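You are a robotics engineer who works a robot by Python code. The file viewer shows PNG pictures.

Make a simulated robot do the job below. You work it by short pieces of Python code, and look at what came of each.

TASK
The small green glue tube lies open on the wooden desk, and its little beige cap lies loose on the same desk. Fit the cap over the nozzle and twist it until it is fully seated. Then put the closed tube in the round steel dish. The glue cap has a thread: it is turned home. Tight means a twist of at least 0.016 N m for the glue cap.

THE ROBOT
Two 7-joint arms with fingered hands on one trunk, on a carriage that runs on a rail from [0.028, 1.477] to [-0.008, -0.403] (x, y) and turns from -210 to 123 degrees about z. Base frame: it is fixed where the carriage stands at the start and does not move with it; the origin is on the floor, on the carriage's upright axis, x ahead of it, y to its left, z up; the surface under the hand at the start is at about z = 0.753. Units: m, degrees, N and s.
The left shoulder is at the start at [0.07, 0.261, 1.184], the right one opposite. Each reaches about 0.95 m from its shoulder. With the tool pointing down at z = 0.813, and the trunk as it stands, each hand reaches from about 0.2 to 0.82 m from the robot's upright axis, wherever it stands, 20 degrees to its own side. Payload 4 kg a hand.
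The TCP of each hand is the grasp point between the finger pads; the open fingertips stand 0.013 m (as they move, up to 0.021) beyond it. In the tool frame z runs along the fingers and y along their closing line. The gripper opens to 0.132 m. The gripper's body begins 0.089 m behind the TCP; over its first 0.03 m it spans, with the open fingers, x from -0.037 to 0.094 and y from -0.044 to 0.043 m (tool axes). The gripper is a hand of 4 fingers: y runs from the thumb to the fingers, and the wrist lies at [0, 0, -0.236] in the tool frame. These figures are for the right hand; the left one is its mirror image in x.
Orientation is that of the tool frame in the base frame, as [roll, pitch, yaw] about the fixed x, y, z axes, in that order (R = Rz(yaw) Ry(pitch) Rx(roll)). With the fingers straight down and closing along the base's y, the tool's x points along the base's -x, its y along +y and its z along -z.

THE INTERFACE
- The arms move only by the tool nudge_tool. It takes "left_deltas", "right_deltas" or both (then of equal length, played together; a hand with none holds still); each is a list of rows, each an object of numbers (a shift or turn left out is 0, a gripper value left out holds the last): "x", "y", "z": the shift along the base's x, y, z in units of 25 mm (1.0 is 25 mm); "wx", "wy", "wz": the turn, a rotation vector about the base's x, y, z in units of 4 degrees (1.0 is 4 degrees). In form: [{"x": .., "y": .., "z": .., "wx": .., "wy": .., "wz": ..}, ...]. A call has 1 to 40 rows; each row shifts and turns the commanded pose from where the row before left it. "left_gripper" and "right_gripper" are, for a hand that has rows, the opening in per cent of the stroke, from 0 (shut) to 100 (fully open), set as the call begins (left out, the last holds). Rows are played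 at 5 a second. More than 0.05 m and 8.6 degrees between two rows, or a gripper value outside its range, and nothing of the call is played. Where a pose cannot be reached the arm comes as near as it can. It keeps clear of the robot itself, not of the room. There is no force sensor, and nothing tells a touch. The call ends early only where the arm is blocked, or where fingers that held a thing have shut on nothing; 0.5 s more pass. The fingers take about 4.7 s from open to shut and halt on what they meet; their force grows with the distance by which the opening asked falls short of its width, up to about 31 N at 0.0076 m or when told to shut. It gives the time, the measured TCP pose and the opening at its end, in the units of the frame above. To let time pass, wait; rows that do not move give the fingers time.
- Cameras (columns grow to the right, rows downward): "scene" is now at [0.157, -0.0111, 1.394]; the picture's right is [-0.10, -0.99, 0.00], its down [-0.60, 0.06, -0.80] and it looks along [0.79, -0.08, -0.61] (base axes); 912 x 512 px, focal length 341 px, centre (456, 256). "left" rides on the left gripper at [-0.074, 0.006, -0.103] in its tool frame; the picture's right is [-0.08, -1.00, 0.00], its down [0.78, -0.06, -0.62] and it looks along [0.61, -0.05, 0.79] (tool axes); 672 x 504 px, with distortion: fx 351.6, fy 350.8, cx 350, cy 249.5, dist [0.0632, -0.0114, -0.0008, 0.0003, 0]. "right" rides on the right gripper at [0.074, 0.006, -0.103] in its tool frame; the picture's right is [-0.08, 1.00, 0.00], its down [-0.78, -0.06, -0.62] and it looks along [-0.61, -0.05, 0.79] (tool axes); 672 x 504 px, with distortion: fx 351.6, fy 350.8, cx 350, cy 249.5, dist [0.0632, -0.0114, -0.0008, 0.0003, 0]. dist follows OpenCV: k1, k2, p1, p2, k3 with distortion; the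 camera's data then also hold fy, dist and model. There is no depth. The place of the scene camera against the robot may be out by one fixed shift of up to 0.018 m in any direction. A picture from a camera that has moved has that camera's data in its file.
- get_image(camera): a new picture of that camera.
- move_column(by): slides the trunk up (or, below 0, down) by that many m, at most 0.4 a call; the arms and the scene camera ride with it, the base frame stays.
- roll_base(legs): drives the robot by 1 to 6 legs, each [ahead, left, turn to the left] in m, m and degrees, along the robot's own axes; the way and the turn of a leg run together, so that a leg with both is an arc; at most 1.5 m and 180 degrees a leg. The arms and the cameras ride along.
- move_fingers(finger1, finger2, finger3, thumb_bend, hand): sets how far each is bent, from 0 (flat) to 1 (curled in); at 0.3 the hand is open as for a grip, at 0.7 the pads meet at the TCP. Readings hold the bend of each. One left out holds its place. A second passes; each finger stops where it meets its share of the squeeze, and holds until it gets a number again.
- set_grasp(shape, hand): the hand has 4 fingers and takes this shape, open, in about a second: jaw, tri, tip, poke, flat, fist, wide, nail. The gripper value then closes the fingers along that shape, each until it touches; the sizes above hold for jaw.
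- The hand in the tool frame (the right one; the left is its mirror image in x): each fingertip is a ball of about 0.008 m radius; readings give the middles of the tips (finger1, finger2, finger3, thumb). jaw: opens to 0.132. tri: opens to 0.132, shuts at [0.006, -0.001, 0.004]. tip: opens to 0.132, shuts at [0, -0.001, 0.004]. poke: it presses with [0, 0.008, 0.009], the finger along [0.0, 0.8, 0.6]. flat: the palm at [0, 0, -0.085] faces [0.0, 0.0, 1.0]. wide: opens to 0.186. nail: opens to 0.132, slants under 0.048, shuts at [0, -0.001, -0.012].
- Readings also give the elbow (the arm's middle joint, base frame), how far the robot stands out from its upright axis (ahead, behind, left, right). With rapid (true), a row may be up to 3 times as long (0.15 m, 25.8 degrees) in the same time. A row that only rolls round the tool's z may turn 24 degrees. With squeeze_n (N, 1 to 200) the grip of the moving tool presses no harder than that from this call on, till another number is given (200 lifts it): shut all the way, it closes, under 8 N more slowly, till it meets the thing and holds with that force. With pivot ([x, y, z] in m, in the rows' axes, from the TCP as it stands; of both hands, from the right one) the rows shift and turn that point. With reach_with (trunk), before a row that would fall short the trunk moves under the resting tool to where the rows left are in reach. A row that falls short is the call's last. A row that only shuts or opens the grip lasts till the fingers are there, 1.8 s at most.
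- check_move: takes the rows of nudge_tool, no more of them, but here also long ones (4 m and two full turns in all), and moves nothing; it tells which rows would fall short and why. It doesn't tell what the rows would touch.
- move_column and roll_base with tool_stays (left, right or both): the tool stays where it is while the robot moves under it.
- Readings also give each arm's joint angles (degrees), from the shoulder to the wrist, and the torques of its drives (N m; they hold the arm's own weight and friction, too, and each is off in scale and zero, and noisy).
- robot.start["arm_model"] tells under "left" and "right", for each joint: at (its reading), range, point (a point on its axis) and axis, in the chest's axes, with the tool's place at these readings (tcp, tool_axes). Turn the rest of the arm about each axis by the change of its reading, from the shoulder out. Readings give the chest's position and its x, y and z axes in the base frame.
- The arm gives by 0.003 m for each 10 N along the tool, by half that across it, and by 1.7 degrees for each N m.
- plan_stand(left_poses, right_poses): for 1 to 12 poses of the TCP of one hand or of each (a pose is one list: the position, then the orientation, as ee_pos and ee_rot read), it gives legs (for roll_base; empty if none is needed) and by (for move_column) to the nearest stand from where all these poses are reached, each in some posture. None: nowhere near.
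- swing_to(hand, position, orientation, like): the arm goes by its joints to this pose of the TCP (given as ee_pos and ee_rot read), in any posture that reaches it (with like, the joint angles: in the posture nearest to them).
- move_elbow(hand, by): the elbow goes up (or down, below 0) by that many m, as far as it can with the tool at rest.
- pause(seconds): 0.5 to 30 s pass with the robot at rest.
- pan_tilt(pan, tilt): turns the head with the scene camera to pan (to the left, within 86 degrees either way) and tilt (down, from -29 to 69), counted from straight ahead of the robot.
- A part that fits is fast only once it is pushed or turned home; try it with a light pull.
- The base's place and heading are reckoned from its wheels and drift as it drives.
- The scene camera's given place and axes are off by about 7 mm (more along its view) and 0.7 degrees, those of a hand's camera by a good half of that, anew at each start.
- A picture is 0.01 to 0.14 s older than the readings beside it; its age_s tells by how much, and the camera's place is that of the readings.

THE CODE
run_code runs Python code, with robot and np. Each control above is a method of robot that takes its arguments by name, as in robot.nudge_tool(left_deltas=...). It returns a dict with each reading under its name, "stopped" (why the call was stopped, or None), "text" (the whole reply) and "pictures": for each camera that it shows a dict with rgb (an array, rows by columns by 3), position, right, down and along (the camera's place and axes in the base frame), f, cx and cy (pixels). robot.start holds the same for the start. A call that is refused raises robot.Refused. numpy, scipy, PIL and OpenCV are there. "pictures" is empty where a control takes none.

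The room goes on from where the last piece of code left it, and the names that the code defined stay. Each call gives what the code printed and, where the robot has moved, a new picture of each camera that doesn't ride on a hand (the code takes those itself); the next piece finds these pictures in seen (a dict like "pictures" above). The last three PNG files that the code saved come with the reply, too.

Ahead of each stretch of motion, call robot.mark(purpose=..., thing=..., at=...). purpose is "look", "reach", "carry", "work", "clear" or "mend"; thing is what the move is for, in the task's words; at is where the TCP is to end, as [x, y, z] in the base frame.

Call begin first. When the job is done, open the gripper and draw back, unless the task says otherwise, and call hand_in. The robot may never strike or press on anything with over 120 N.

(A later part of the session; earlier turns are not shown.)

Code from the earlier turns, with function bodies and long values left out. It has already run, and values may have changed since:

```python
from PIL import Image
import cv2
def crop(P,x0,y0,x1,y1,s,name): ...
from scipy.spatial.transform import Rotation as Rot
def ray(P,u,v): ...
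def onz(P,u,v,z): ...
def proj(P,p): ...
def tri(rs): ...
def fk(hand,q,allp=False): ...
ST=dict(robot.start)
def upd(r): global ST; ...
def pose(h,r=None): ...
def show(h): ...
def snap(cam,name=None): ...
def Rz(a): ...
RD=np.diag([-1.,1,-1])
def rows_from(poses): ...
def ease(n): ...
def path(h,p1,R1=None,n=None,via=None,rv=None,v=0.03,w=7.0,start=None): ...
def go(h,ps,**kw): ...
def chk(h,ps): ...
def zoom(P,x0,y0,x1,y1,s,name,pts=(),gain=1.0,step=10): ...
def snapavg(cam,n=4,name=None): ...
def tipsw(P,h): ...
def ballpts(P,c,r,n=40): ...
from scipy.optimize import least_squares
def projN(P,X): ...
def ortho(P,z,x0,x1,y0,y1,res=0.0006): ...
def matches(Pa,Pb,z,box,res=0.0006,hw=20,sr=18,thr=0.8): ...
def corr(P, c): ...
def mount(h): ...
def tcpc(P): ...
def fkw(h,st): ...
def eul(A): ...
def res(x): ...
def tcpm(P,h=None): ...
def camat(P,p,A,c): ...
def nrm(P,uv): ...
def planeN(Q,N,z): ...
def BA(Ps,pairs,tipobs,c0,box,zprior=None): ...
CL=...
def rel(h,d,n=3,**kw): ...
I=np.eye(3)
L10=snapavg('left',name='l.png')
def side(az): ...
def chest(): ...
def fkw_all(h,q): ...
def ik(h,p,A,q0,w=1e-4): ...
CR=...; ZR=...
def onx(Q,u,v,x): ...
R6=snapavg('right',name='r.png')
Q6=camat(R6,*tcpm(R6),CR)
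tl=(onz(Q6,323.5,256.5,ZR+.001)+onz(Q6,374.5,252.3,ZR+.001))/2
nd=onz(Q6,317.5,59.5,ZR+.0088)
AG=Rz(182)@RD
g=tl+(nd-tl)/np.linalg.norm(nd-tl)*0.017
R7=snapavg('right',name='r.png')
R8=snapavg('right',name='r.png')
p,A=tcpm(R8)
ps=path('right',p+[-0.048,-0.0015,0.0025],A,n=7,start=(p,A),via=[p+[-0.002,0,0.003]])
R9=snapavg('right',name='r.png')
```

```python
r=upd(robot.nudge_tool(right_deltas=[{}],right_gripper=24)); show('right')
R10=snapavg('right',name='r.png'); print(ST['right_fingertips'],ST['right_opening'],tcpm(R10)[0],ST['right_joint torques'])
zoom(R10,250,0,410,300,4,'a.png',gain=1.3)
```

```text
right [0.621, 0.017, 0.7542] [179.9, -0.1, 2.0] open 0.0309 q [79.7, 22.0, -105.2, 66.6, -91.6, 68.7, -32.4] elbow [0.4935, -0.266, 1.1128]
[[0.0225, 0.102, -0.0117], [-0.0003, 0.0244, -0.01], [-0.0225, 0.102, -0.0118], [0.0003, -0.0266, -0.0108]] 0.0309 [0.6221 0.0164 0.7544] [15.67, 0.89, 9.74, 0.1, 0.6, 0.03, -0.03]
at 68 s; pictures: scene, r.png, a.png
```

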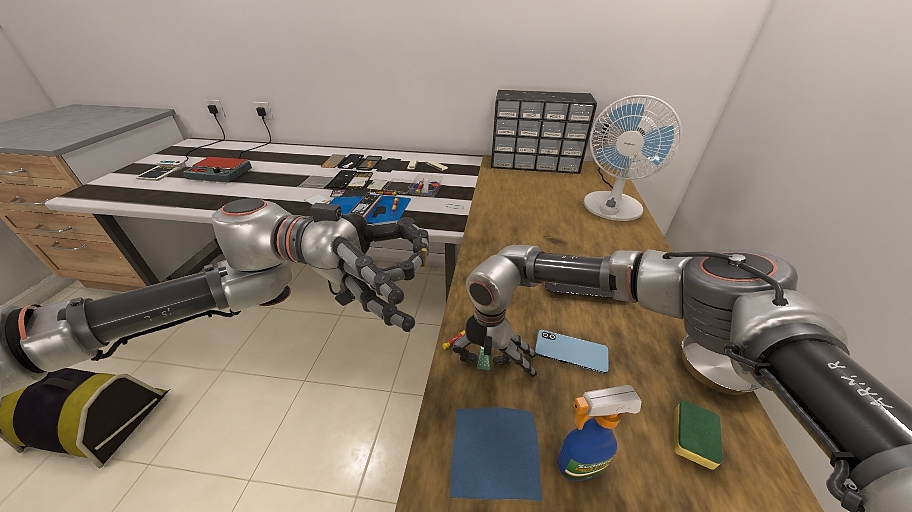

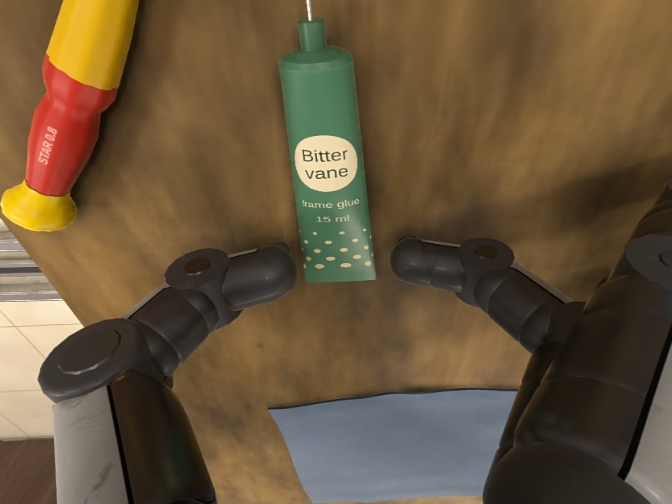

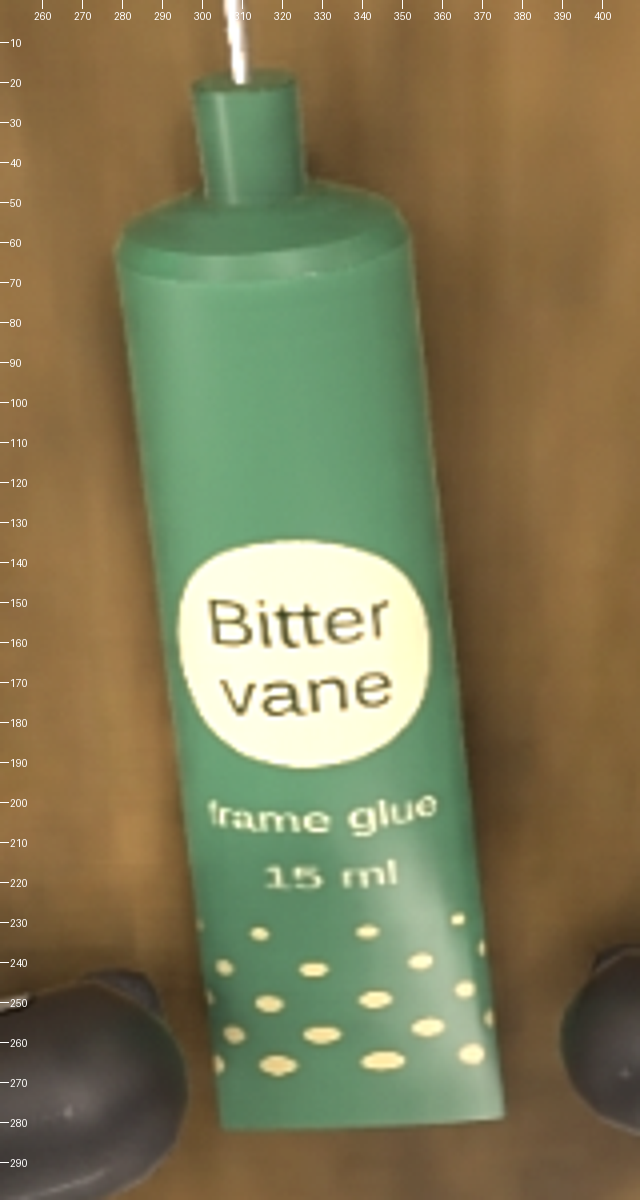

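```python
p,A=tcpm(R10); Q=camat(R10,p,A,CR)
a_,b_=onz(Q,305,282,ZR+.001),onz(Q,375.7,279,ZR+.001); tl=(a_+b_)/2; nk=onz(Q,310.3,20,ZR+.008); print(tl,np.linalg.norm(a_-b_),nk,np.linalg.norm(nk-tl)); yaw=np.degrees(np.arctan2(*(nk-tl)[[1,0]])); print(yaw)
g=nk+(tl-nk)/np.linalg.norm(nk-tl)*0.031
AG=Rz(180+yaw)@RD@Rot.from_euler('x',-1.5,degrees=True).as_matrix()
pg=np.array([g[0],g[1],0.7518])+AG[:,1]*0.0015; print(pg,'f1',pg+AG@[.023,.103,-.011],'knuckle',pg+AG@[0,-.045,-.018])
robot.mark(purpose='reach',thing='glue tube',at=[float(v) for v in pg])
ps=path('right',pg,AG,n=8,start=(p,A),via=[pg+[0,0,0.005],pg+[0,0,0.005]])
go('right',ps); print(ST['right_fingertips'],ST['right_joint torques'])
R11=snapavg('right',name='r.png'); print(tcpm(R11)[0])
```

```text
[0.6044 0.0192 0.7536] 0.02811028850729533 [0.6911 0.0209 0.7606] 0.08698242481139357
1.1571039375707521
[0.6603 0.0188 0.7518] f1 [ 0.6853 -0.0834  0.7655] knuckle [0.6593 0.0642 0.7687]
right [0.6598, 0.0174, 0.7519] [178.4, 0.1, 0.8] open 0.031 q [78.7, 17.8, -104.2, 54.7, -89.7, 70.6, -39.2] elbow [0.4959, -0.2395, 1.1068]
[[0.0225, 0.102, -0.0117], [-0.0003, 0.0244, -0.01], [-0.0224, 0.1029, -0.0124], [0.0003, -0.0266, -0.0108]] [16.9, 0.92, 8.29, -0.38, 0.61, 0.02, -0.06]
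[0.6604 0.0175 0.7513]
at 70 s; pictures: scene, r.png
```

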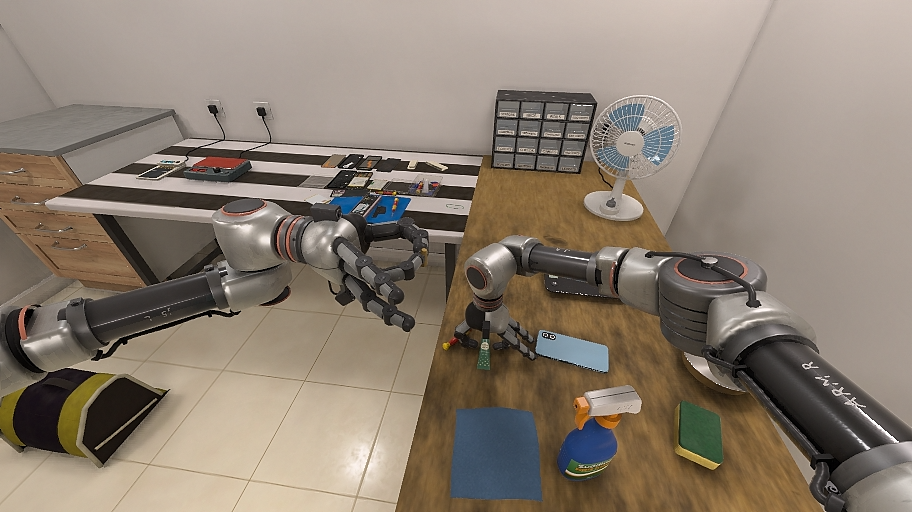

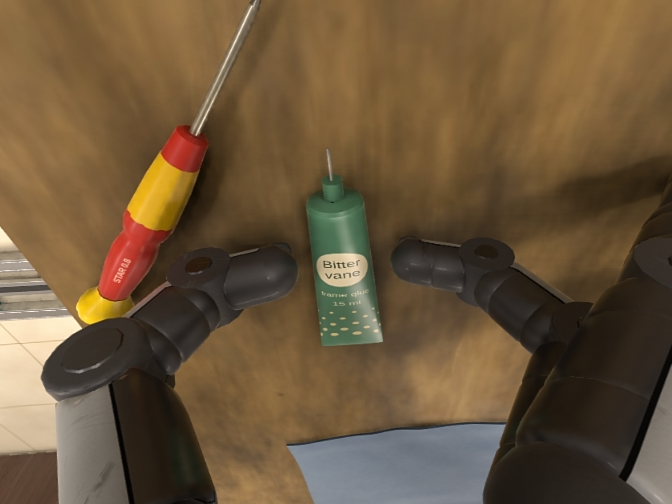

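```python
r=upd(robot.nudge_tool(right_deltas=[{}],right_gripper=0,squeeze_n=6)); show('right'); print(ST['right_fingertips'],ST['right_joint torques'],ST['t'])
R12=snapavg('right'); zoom(R12,250,130,440,360,5,'b.png',gain=1.4)
if 0.008<ST['right_opening']<0.024:
    robot.mark(purpose='carry',thing='glue tube',at=[0.66,0.018,0.79])
    go('right',[(np.array([0,0,z]),I) for z in (0,0.003,0.009,0.017,0.025,0.033,0.038)])
    R13=snapavg('right',name='r.png'); print(ST['right_fingertips'],ST['right_opening'],ST['t'])
    zoom(R13,250,130,440,360,5,'a.png',gain=1.4)
```

```text
right [0.6606, 0.0177, 0.7518] [178.4, 0.0, 0.9] open 0.0146 q [78.8, 17.9, -104.2, 54.9, -89.7, 70.6, -39.1] elbow [0.4929, -0.2393, 1.1077]
[[0.0227, 0.0952, -0.0058], [0.0005, 0.013, -0.0118], [-0.023, 0.0946, -0.0047], [-0.0002, -0.019, -0.0132]] [16.06, -0.26, 8.03, -0.47, 0.56, 0.17, -0.09] 71.1
right [0.6613, 0.0182, 0.7913] [178.5, 0.0, 0.9] open 0.0134 q [82.2, 19.3, -103.4, 58.4, -88.9, 73.7, -37.7] elbow [0.4958, -0.2442, 1.1282]
[[0.0233, 0.0796, 0.0032], [-0.0001, 0.0129, -0.0113], [-0.0235, 0.0788, 0.0042], [-0.0003, -0.0196, -0.0122]] 0.0134 72.7
at 73 s; pictures: scene, b.png, r.png, a.png
```

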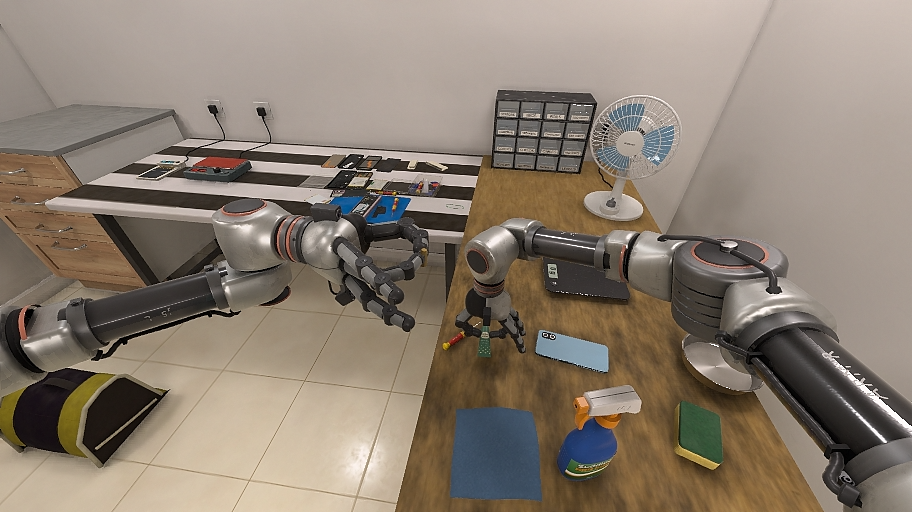

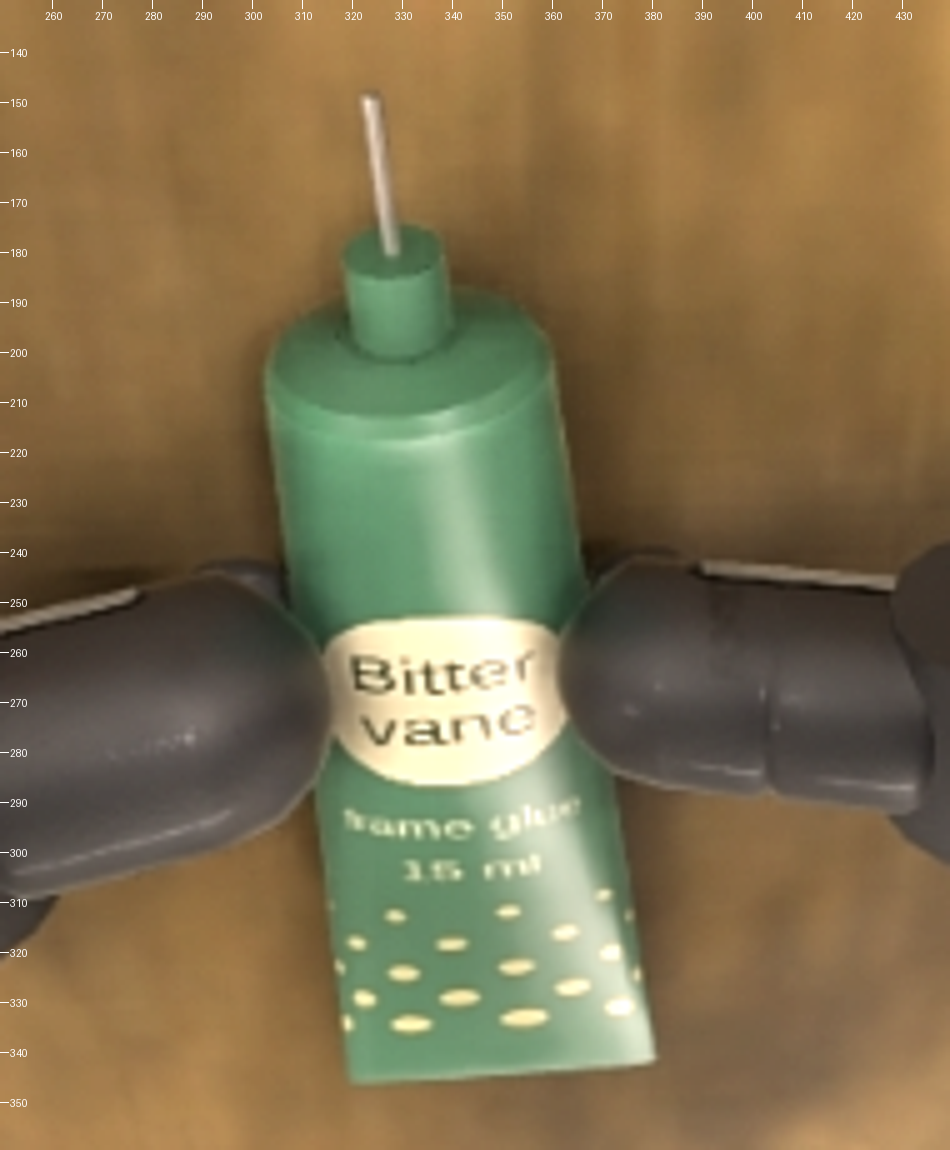

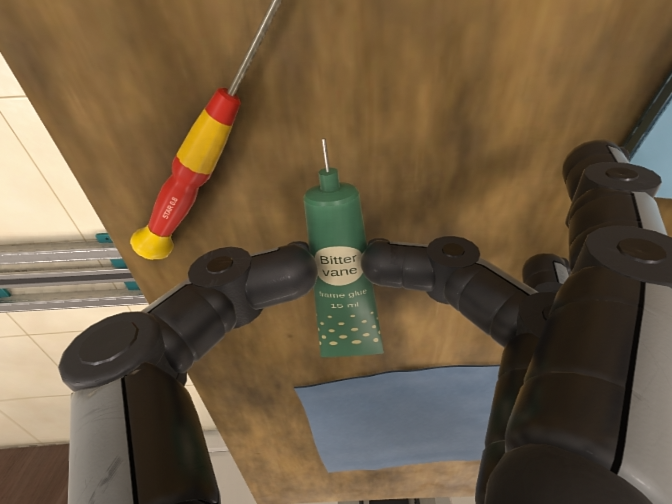

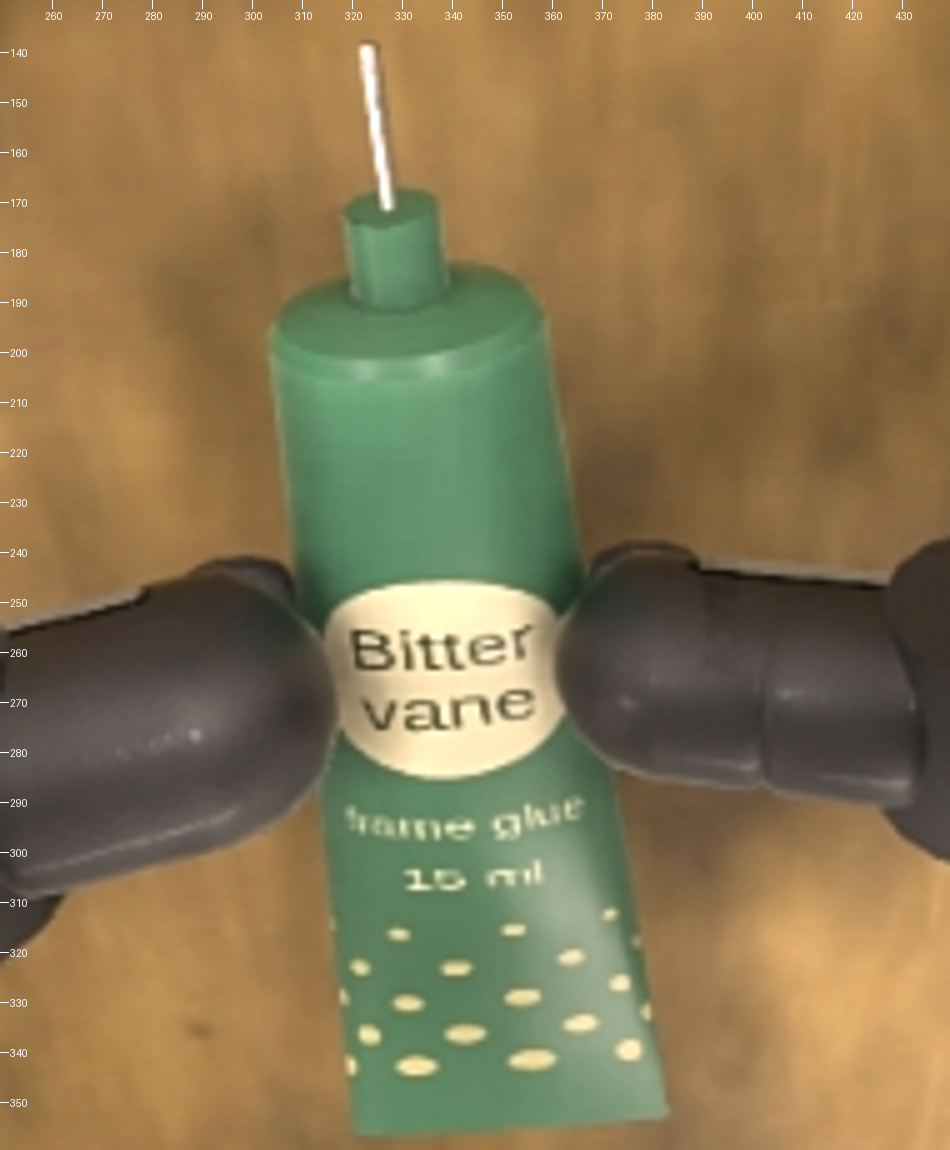

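```python
Z3=np.zeros(3)
QRt=camat(R13,Z3,I,CR); QLt=camat(L10,Z3,I,CL)
TM=np.array([[-0.0875,-0.01415,0],[-0.0875,0.01415,0],[0,0,0],[0.0100,0,0]])
def fit_tube(uv):
    def f(x): return (projN(QRt,x[:3]+TM@Rot.from_rotvec(x[3:]).as_matrix().T)-np.array(uv)).ravel()
    s=least_squares(f,[0.03,0,-0.005,0,0,0],x_scale=[1e-3]*3+[1e-2]*3); B=Rot.from_rotvec(s.x[3:]).as_matrix()
    print('neck top',s.x[:3],'rot',np.degrees(s.x[3:]),'res',s.fun.round(1)); return s.x[:3],B
fit_tube([(319.5,346.3),(381,341.8),(328,180.3),(323.3,148.5)])
tn,tB=fit_tube([(320.3,357),(383.3,352.5),(327.3,171.3),(322.7,138.3)])
L12=snapavg('left'); 
def circ(c,a,r,n=36):
    a=a/np.linalg.norm(a); u=np.cross(a,[0.3,0.9,0.1]); u/=np.linalg.norm(u); v=np.cross(a,u); t=np.linspace(0,2*np.pi,n,endpoint=False); return c+r*(np.outer(np.cos(t),u)+np.outer(np.sin(t),v))
g_=cv2.resize(L10['rgb'][200:240,335:385,0],None,fx=8,fy=8,interpolation=cv2.INTER_CUBIC).astype(float)
thr=(g_[17*8,25*8]+g_[2*8,10*8])/2; cs,_=cv2.findContours((g_>thr).astype(np.uint8),cv2.RETR_EXTERNAL,cv2.CHAIN_APPROX_NONE); cn=max(cs,key=len)[:,0]; E=(cn+0.5)/8-0.5+[335,200]; print(cv2.fitEllipse(E.astype(np.float32)))
D=nrm(L10,E[::10])@np.array([QLt['right'],QLt['down'],QLt['along']])
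def f(x):
    a=np.array([1,x[3],x[4]]); a/=np.linalg.norm(a); X=QLt['position']+D*(((x[:3]-QLt['position'])@a)/(D@a))[:,None]
    top=projN(QLt,circ(x[:3]+a*0.0213,a,0.0032)); 
    return np.r_[(np.linalg.norm(X-x[:3],axis=1)-0.00568)/0.0003,(top[:,1].max()-269.5),(top[:,0].mean()-358.5)*0.5]
s=least_squares(f,[-0.012,-0.002,-0.005,0,0],x_scale=[1e-3]*3+[1e-2]*2); print(s.x,s.fun[-2:])
cm=s.x[:3]; ca=np.array([1,s.x[3],s.x[4]]); ca/=np.linalg.norm(ca)
zoom(L12,320,195,400,280,11,'a.png',gain=1.7,pts=[tuple(p) for p in projN(QLt,np.r_[circ(cm,ca,.00568),circ(cm+ca*.0213,ca,.0032)])])
def align(A,ax):
    w=A@ax; v=np.cross(w,[0,0,1.]); return Rot.from_rotvec(v/np.linalg.norm(v)*np.arccos(w[2])).as_matrix()@A
AR=align(side(82),tB[:,0])
psR=path('right',[0.48,0.02,1.075],AR,via=[[0.66,0.02,1.05],[0.58,0.02,1.09]],v=0.03,w=6.5,start=tcpm(R13))
print(len(psR)); chk('right',psR)
q=np.array(ST['right_joint angles'])
for p,A in psR[::3]+[psR[-1]]:
    q,e=ik('right',p,A,q); pts=fkw_all('right',q)[2]; print(p,'wrist',pts[5],'elbow',pts[3],q.round(0))
```

```text
neck top [ 0.0309 -0.0025 -0.0082] rot [ 1.5846  4.8524 -0.2339] res [ 0.1 -0.  -0.   0.  -0.2  0.1  0.1 -0.1]
neck top [ 0.0309 -0.0029 -0.0022] rot [ 1.0954 -2.7763 -0.87  ] res [-0.  -0.   0.1 -0.  -0.1 -0.   0.1  0. ]
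((360.12664794921875, 217.13096618652344), (21.956844329833984, 34.813289642333984), 93.7313461303711)
[-0.012  -0.0017 -0.0053 -0.0437  0.0934] [-0.6864 -0.6536]
24
every row is in reach
right fingertips at the last pose, as now bent (base frame): [[0.557, 0.011, 1.095], [0.49, 0.007, 1.073], [0.556, 0.014, 1.05], [0.458, 0.011, 1.073]]
[0.6618 0.0183 0.7916] wrist [0.6617 0.0243 1.0278] elbow [ 0.4978 -0.2471  1.1267] [  82.   19. -103.   58.  -89.   74.  -38.]
[0.6611 0.0185 0.8266] wrist [ 0.635  -0.0012  1.0606] elbow [ 0.4968 -0.2904  1.1475] [  85.   26. -102.   71.  -93.   68.  -37.]
[0.6578 0.0188 0.8763] wrist [ 0.6002 -0.0406  1.0977] elbow [ 0.4862 -0.3447  1.167 ] [ 88.  35. -99.  85. -98.  60. -38.]
[0.6493 0.0192 0.9352] wrist [ 0.5653 -0.0887  1.1279] elbow [ 0.4645 -0.4014  1.1771] [  89.   44.  -96.   97. -102.   50.  -43.]
[0.631  0.0196 0.9962] wrist [ 0.5347 -0.137   1.1448] elbow [ 0.4347 -0.4522  1.1768] [  89.   53.  -93.  106. -103.   37.  -53.]
[0.5962 0.0198 1.0482] wrist [ 0.5055 -0.176   1.1443] elbow [ 0.403  -0.4911  1.1673] [ 86.  61. -91. 113. -96.  21. -70.]
[0.5465 0.02   1.0743] wrist [ 0.4753 -0.2007  1.12  ] elbow [ 0.3667 -0.5142  1.1015] [  61.   65.  -71.  119.  -75.   12. -109.]
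[0.5013 0.02   1.0773] wrist [ 0.4545 -0.2115  1.0836] elbow [ 0.3179 -0.5036  1.0006] [  28.   57.  -42.  123.  -60.   17. -144.]
[0.48  0.02  1.075] wrist [ 0.4471 -0.2137  1.0637] elbow [ 0.2916 -0.4894  0.9597] [  18.   52.  -34.  124.  -56.   22. -157.]
at 73 s; pictures: scene, a.png
```

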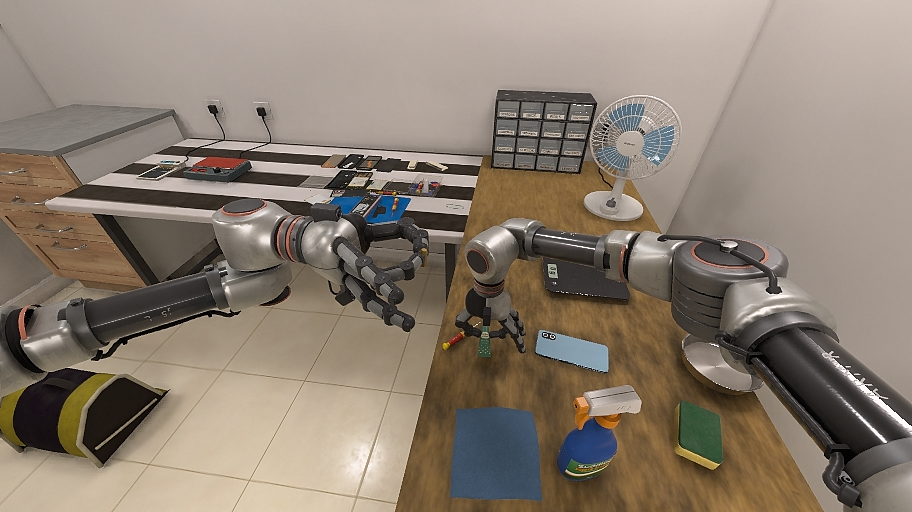

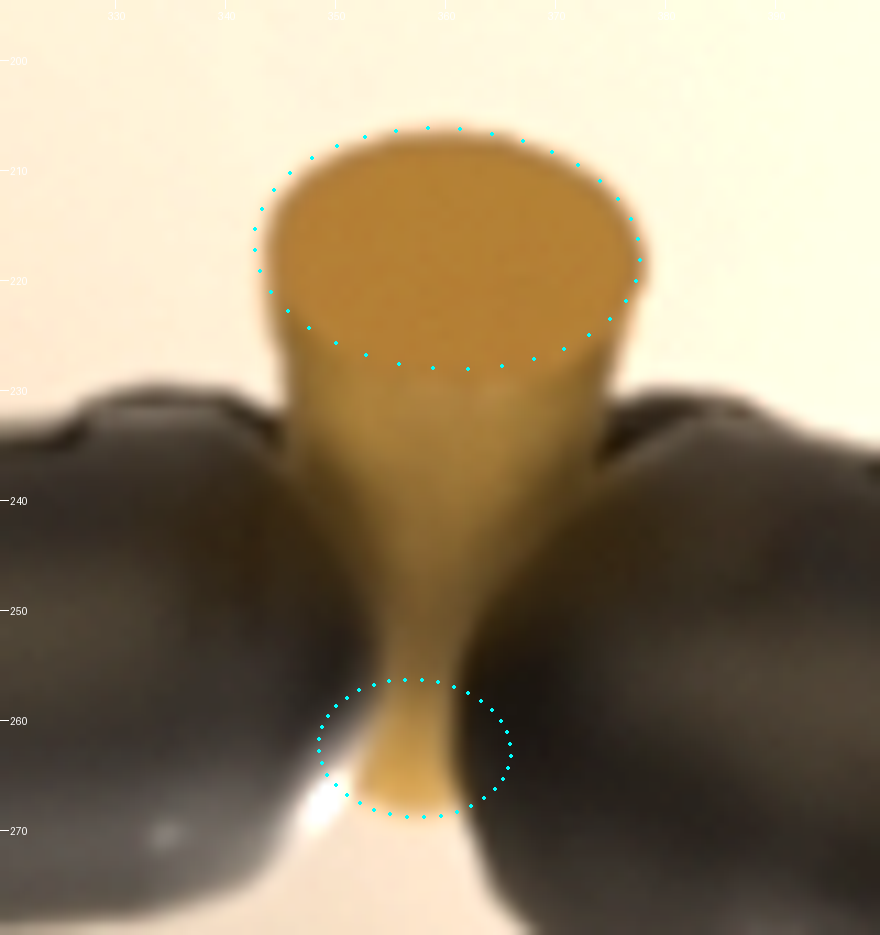

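```python
def both(psL,psR,**kw):
    r=upd(robot.nudge_tool(left_deltas=rows_from(psL),right_deltas=rows_from(psR),**kw)); show('left'); show('right'); return r
AR=align(side(86),tB[:,0]); pR=np.array([0.55,0.01,1.10])
AL=align(side(-94),ca); tipw=pR+AR@(tn+tB[:,0]*0.010); pL=tipw+[0,0,0.012]-AL@cm
n=24
psR=path('right',pR,AR,via=[[0.66,0.015,1.02],[0.60,0.01,1.09]],n=n,start=tcpm(R13))
l0=tcpm(L12); psL=[l0]*(n-9)+path('left',pL,AL,n=11,start=l0,via=[(pL+l0[0])/2+[0,0,0.015]]); psR+=[psR[-1]]*2
print(len(psL),len(psR),pL)
t=robot.check_move(left_deltas=rows_from(psL),right_deltas=rows_from(psR))['text']; print(t)
if t.startswith('every row'):
    robot.mark(purpose='carry',thing='glue tube and cap',at=[float(v) for v in pR])
    both(psL,psR)
    La=snapavg('left',name='l.png'); Ra=snapavg('right',name='r.png')
```

```text
27 27 [0.5448 0.0025 1.1652]
every row is in reach
left fingertips at the last pose, as now bent (base frame): [[0.464, 0.005, 1.14], [0.539, 0.014, 1.165], [0.454, 0.014, 1.185], [0.558, 0.014, 1.166]]
right fingertips at the last pose, as now bent (base frame): [[0.628, 0.007, 1.121], [0.561, -0.001, 1.098], [0.626, 0.01, 1.075], [0.529, 0.0, 1.098]]
left [0.5473, 0.0033, 1.1649] [-23.2, -84.4, 109.1] open 0.0021 q [76.3, 23.1, -86.0, 86.3, -2.9, 45.0, -10.7] elbow [0.3159, 0.4635, 1.0995]
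right [0.5507, 0.0112, 1.0982] [-19.9, -87.1, -74.0] open 0.0134 q [31.0, 50.9, -38.5, 110.8, -42.8, 32.6, -163.6] elbow [0.3339, -0.4712, 0.9818]
at 78 s; pictures: scene, l.png, r.png
```

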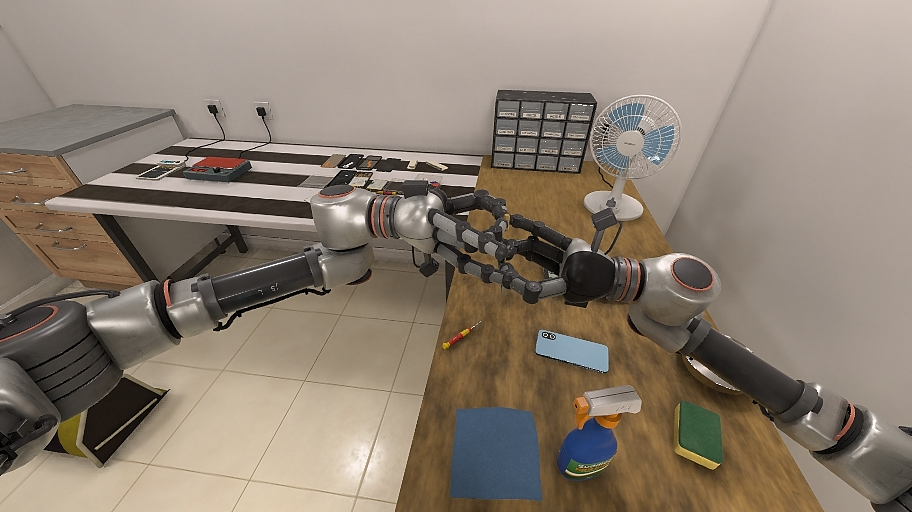

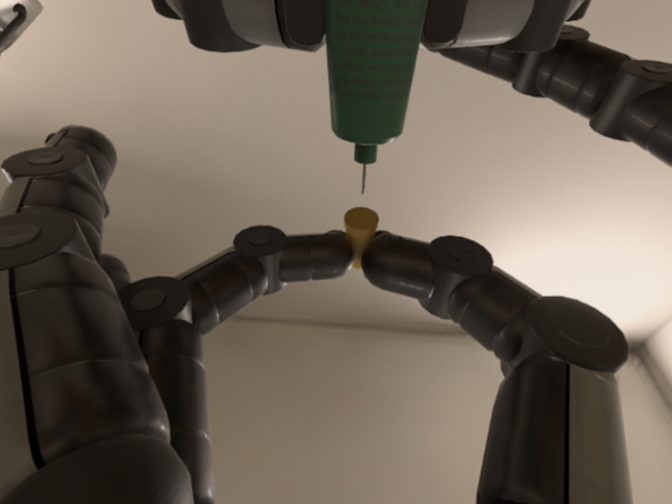

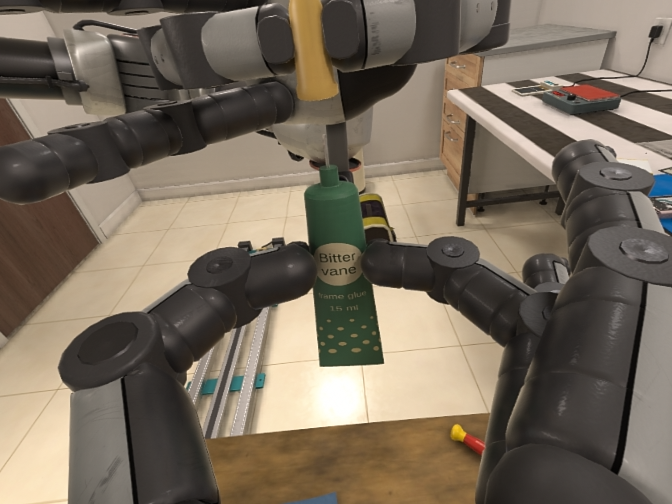

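```python
def hcat(ims,name):
    H=max(i.size[1] for i in ims); W=sum(i.size[0] for i in ims); o=Image.new('RGB',(W,H)); x=0
    for i in ims: o.paste(i,(x,0)); x+=i.size[0]
    o.save(name)
zoom(La,320,125,410,280,8,'a.png',gain=1.5)
hcat([zoom(Ra,280,0,375,210,6,None,gain=1.5),zoom(Ra,305,300,400,380,6,None,gain=1.2)],'b.png')
Sa=snapavg('scene'); zoom(Sa,460,185,560,305,9,'c.png',gain=1.3)
print(ST['right_fingertips'],ST['left_fingertips'])
```

```text
[[0.0226, 0.0777, 0.0038], [-0.0001, 0.0129, -0.0113], [-0.0235, 0.0788, 0.0042], [-0.0003, -0.0196, -0.0122]] [[-0.0226, 0.0817, 0.001], [-0.0002, 0.0071, -0.011], [0.0228, 0.0906, -0.0024], [0.0003, -0.0121, -0.0126]]
at 78 s; pictures: a.png, b.png, c.png
```

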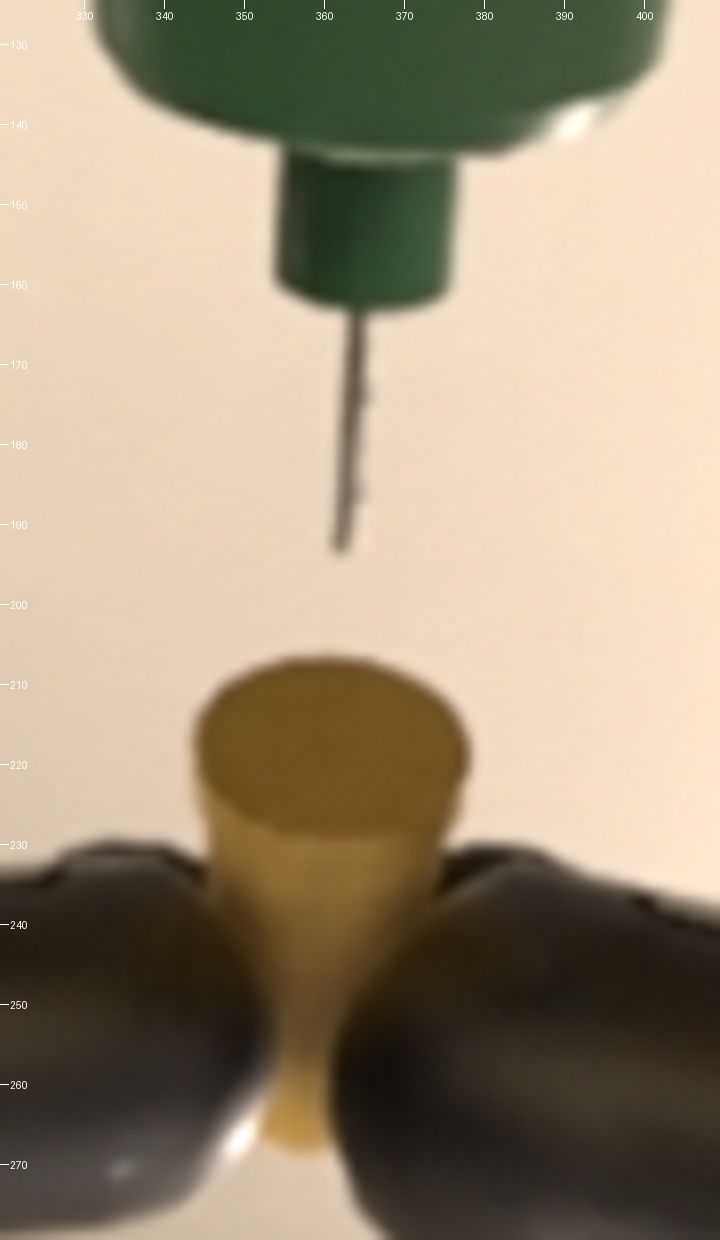

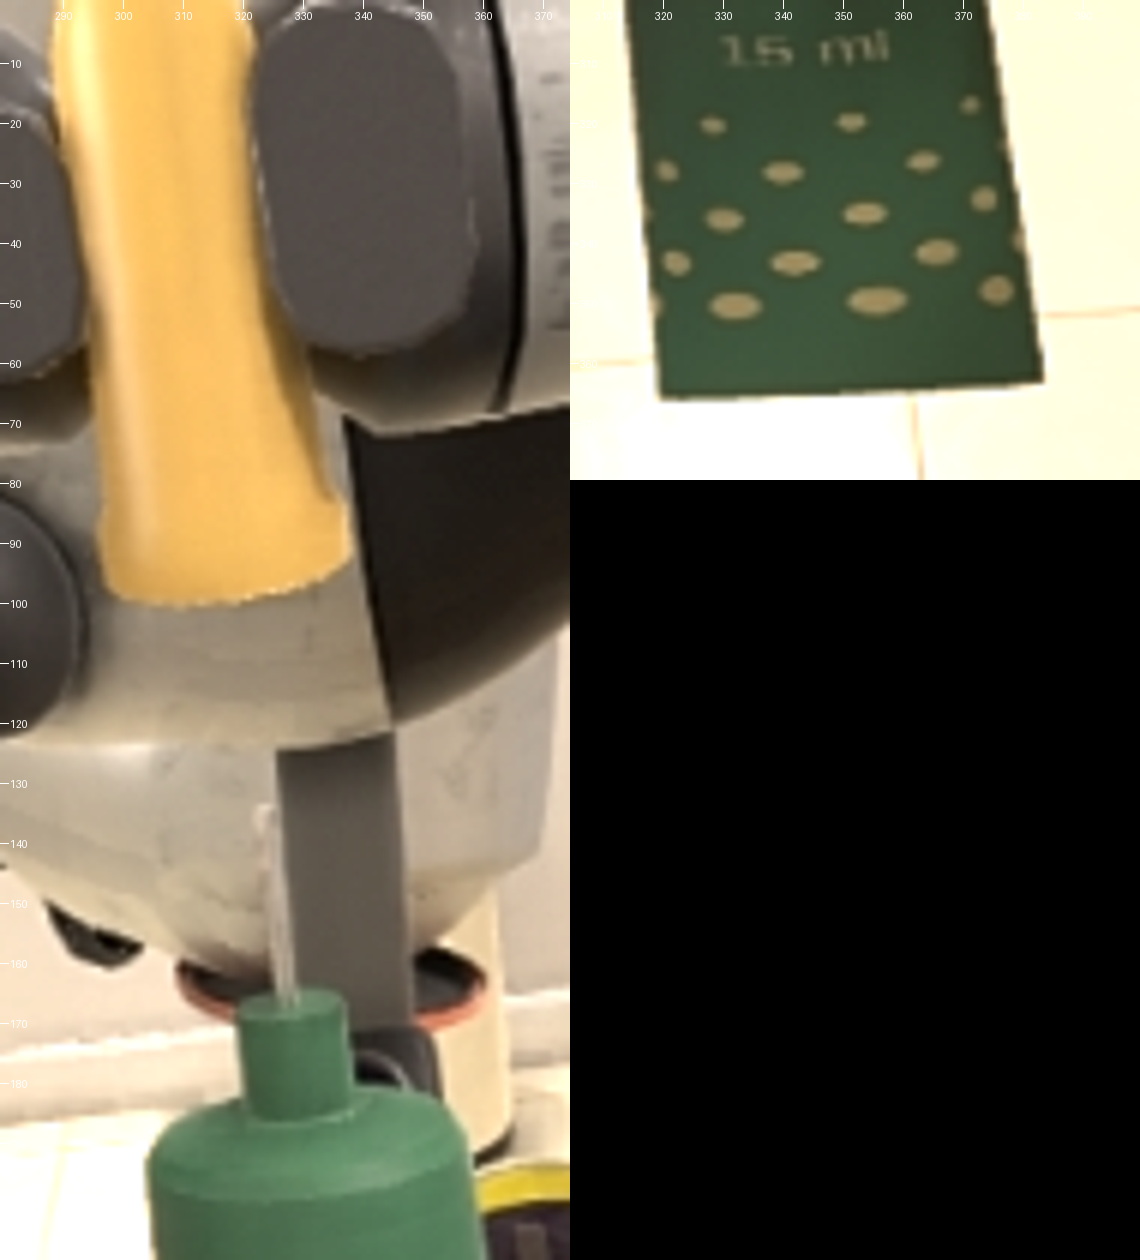

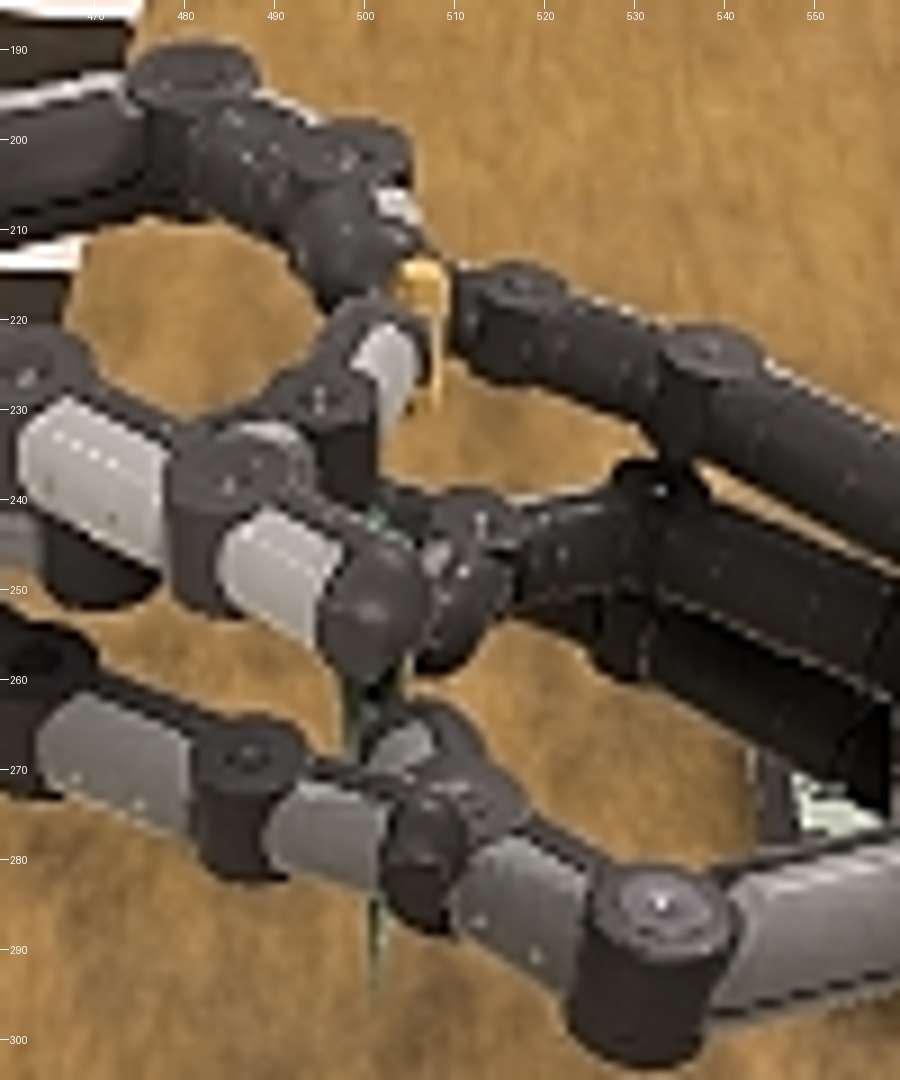

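```python
tn,tB=fit_tube([(319.5,366.2),(383.7,363),(327.8,167.3),(323.8,133.3)])
def joint_fit(Lp,Rp,ob):
    pl,Al=tcpm(Lp); pr,Ar=tcpm(Rp)
    def un(x):
        QL_=camat(Lp,pl+x[11:14],Al,CL); QR_=camat(Rp,pr,Ar,CR)
        B=Ar@Rot.from_rotvec(x[3:6]).as_matrix(); n=pr+Ar@x[:3]
        a=Al@np.array([1,x[9],x[10]]); a/=np.linalg.norm(a); m=pl+x[11:14]+Al@x[6:9]
        return QL_,QR_,n,B,m,a
    def f(x):
        QL_,QR_,n,B,m,a=un(x); W=n+TM@B.T; r=[(projN(QR_,W)-ob['Rtube']).ravel()/0.4]
        r.append((projN(QL_,W[3])[0]-ob['Ltip'])/0.4)
        c=projN(QL_,circ(n,B[:,0],x[14],72)); r.append((np.array([c[:,0].min(),c[:,0].max(),c[:,1].max()])-ob['Lneck'])/0.4)
        c=projN(QR_,circ(n,B[:,0],x[14],72)); r.append((np.array([c[:,0].min(),c[:,0].max()])-ob['Rneck'])/0.4)
        c=projN(QL_,circ(m,a,x[15],72)); r.append((np.array([c[:,0].min(),c[:,0].max(),c[:,1].min(),c[:,1].max()])-ob['Lmouth'])/0.3)
        c=projN(QL_,circ(m+a*0.0213,a,0.0032,72)); r.append((np.array([c[:,0].mean(),c[:,1].max()])-ob['Ltop'])/1.0)
        c=projN(QR_,circ(m,a,x[15],72)); r.append((np.array([c[:,0].min(),c[:,0].max(),c[:,1].max()])-ob['Rmouth'])/0.3)
        ln=projN(QR_,m+np.outer(np.linspace(0.025,0,20),a)); r.append([(np.interp(ob['Raxis'][1],ln[:,1],ln[:,0])-ob['Raxis'][0])/1.0])
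        r+= [x[11:14]/0.001,[(x[14]-0.0031)/0.0003,(x[15]-0.00568)/0.00008]]
        return np.concatenate(r)
    s=least_squares(f,np.r_[tn,Rot.from_matrix(tB).as_rotvec(),cm,ca[1:],0,0,0,0.0031,0.00568],x_scale=1e-3)
    print(s.x*1000); print(s.fun.round(1)); _,_,n,B,m,a=un(s.x)
    print('neck',n,'axis',B[:,0],'tip',n+B[:,0]*0.01,'\nmouth',m,'axis',a,'mouth in tube frame',B.T@(m-n)); return n,B,m,a,s.x
ob=dict(Rtube=[(319.5,366.2),(383.7,363),(327.8,167.3),(323.8,133.3)],Ltip=(362.1,193.3),Lneck=(353.8,375.8,163.4),Rneck=(318.8,337.4),Lmouth=(343.5,378.3,206.4,229.2),Ltop=(357.7,268.6),Rmouth=(296.6,338.3,100.3),Raxis=(304.8,10))
n_,B_,m_,a_,xx=joint_fit(La,Ra,ob)
print(projN(Sa,[m_,m_+a_*.0213,n_,n_-B_[:,0]*.0875-B_[:,1]*.014]))
```

```text
neck top [ 0.031  -0.0029  0.0006] rot [-0.3396 -8.2512 -0.8198] res [-0.5 -0.1  0.5 -0.   0.  -0.3 -0.   0.3]
[  30.3346   -3.0282    2.0958   -6.9916 -157.8052  -16.0207  -13.4542
   -1.6958   -7.861   -32.0872  131.212    -0.8886   -0.2458   -0.8102
    2.9206    5.6003]
[-0.9  0.   1.1  0.  -0.  -0.8  0.   1.7  1.3 -0.7  0.  -0.1  1.3 -0.6
 -0.9 -1.5  0.6 -1.2  0.3 -0.7  0.4  1.1 -0.3 -0.6  0.5 -0.9 -0.2 -0.8
 -0.6 -1. ]
neck [0.5486 0.012  1.1284] axis [0.0097 0.1097 0.9939] tip [0.5487 0.0131 1.1383] 
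mouth [0.5486 0.009  1.1502] axis [-0.0092 -0.0394  0.9992] mouth in tube frame [ 0.0214  0.0002 -0.0054]
[[506.1246 224.769 ]
 [508.2329 210.9497]
 [502.538  238.1439]
 [503.2712 292.2121]]
at 78 s; pictures: none, as the robot has not moved
```

```python
UP=np.array([0,0,1.])
def rv_to(w,t=UP):
    v=np.cross(w,t); return v/np.linalg.norm(v)*np.arccos(np.clip(w@t,-1,1))
def about(p,A,c,rv,d,n):
    return [(c+Rot.from_rotvec(rv*s).as_matrix()@(p-c)+np.array(d)*s,Rot.from_rotvec(rv*s).as_matrix()@A) for s in ease(n)]
robot.mark(purpose='carry',thing='glue cap onto the nozzle',at=[float(v) for v in n_+[0,-0.006,0.012]])
psR=about(*tcpm(Ra),n_,rv_to(B_[:,0])*0.95,Z3,5)
go('right',psR,squeeze_n=9)
Rb=snapavg('right'); print(ST['right_fingertips'])
psL=about(*tcpm(La),m_,rv_to(a_)*0.7,n_+UP*0.013-m_,5)
go('left',psL)
Lb=snapavg('left'); Rb=snapavg('right')
zoom(Lb,320,125,410,280,8,'a.png',gain=1.5)
hcat([zoom(Rb,280,0,375,210,6,None,gain=1.4),zoom(Rb,305,300,400,380,6,None,gain=0.9)],'b.png')
```

```text
right [0.5487, 0.0139, 1.0972] [-5.1, -81.5, -88.9] open 0.0124 q [23.0, 41.4, -27.8, 108.8, -48.4, 37.9, -163.6] elbow [0.3188, -0.4359, 0.9308]
[[0.0226, 0.0777, 0.0038], [-0.0001, 0.0129, -0.0113], [-0.0231, 0.0785, 0.0033], [-0.0003, -0.0196, -0.0122]]
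left [0.5446, 0.0061, 1.1553] [-20.2, -82.6, 106.3] open 0.0021 q [73.7, 23.4, -85.0, 86.7, -2.8, 45.3, -12.8] elbow [0.3143, 0.4643, 1.0866]
at 81 s; pictures: scene, a.png, b.png
```

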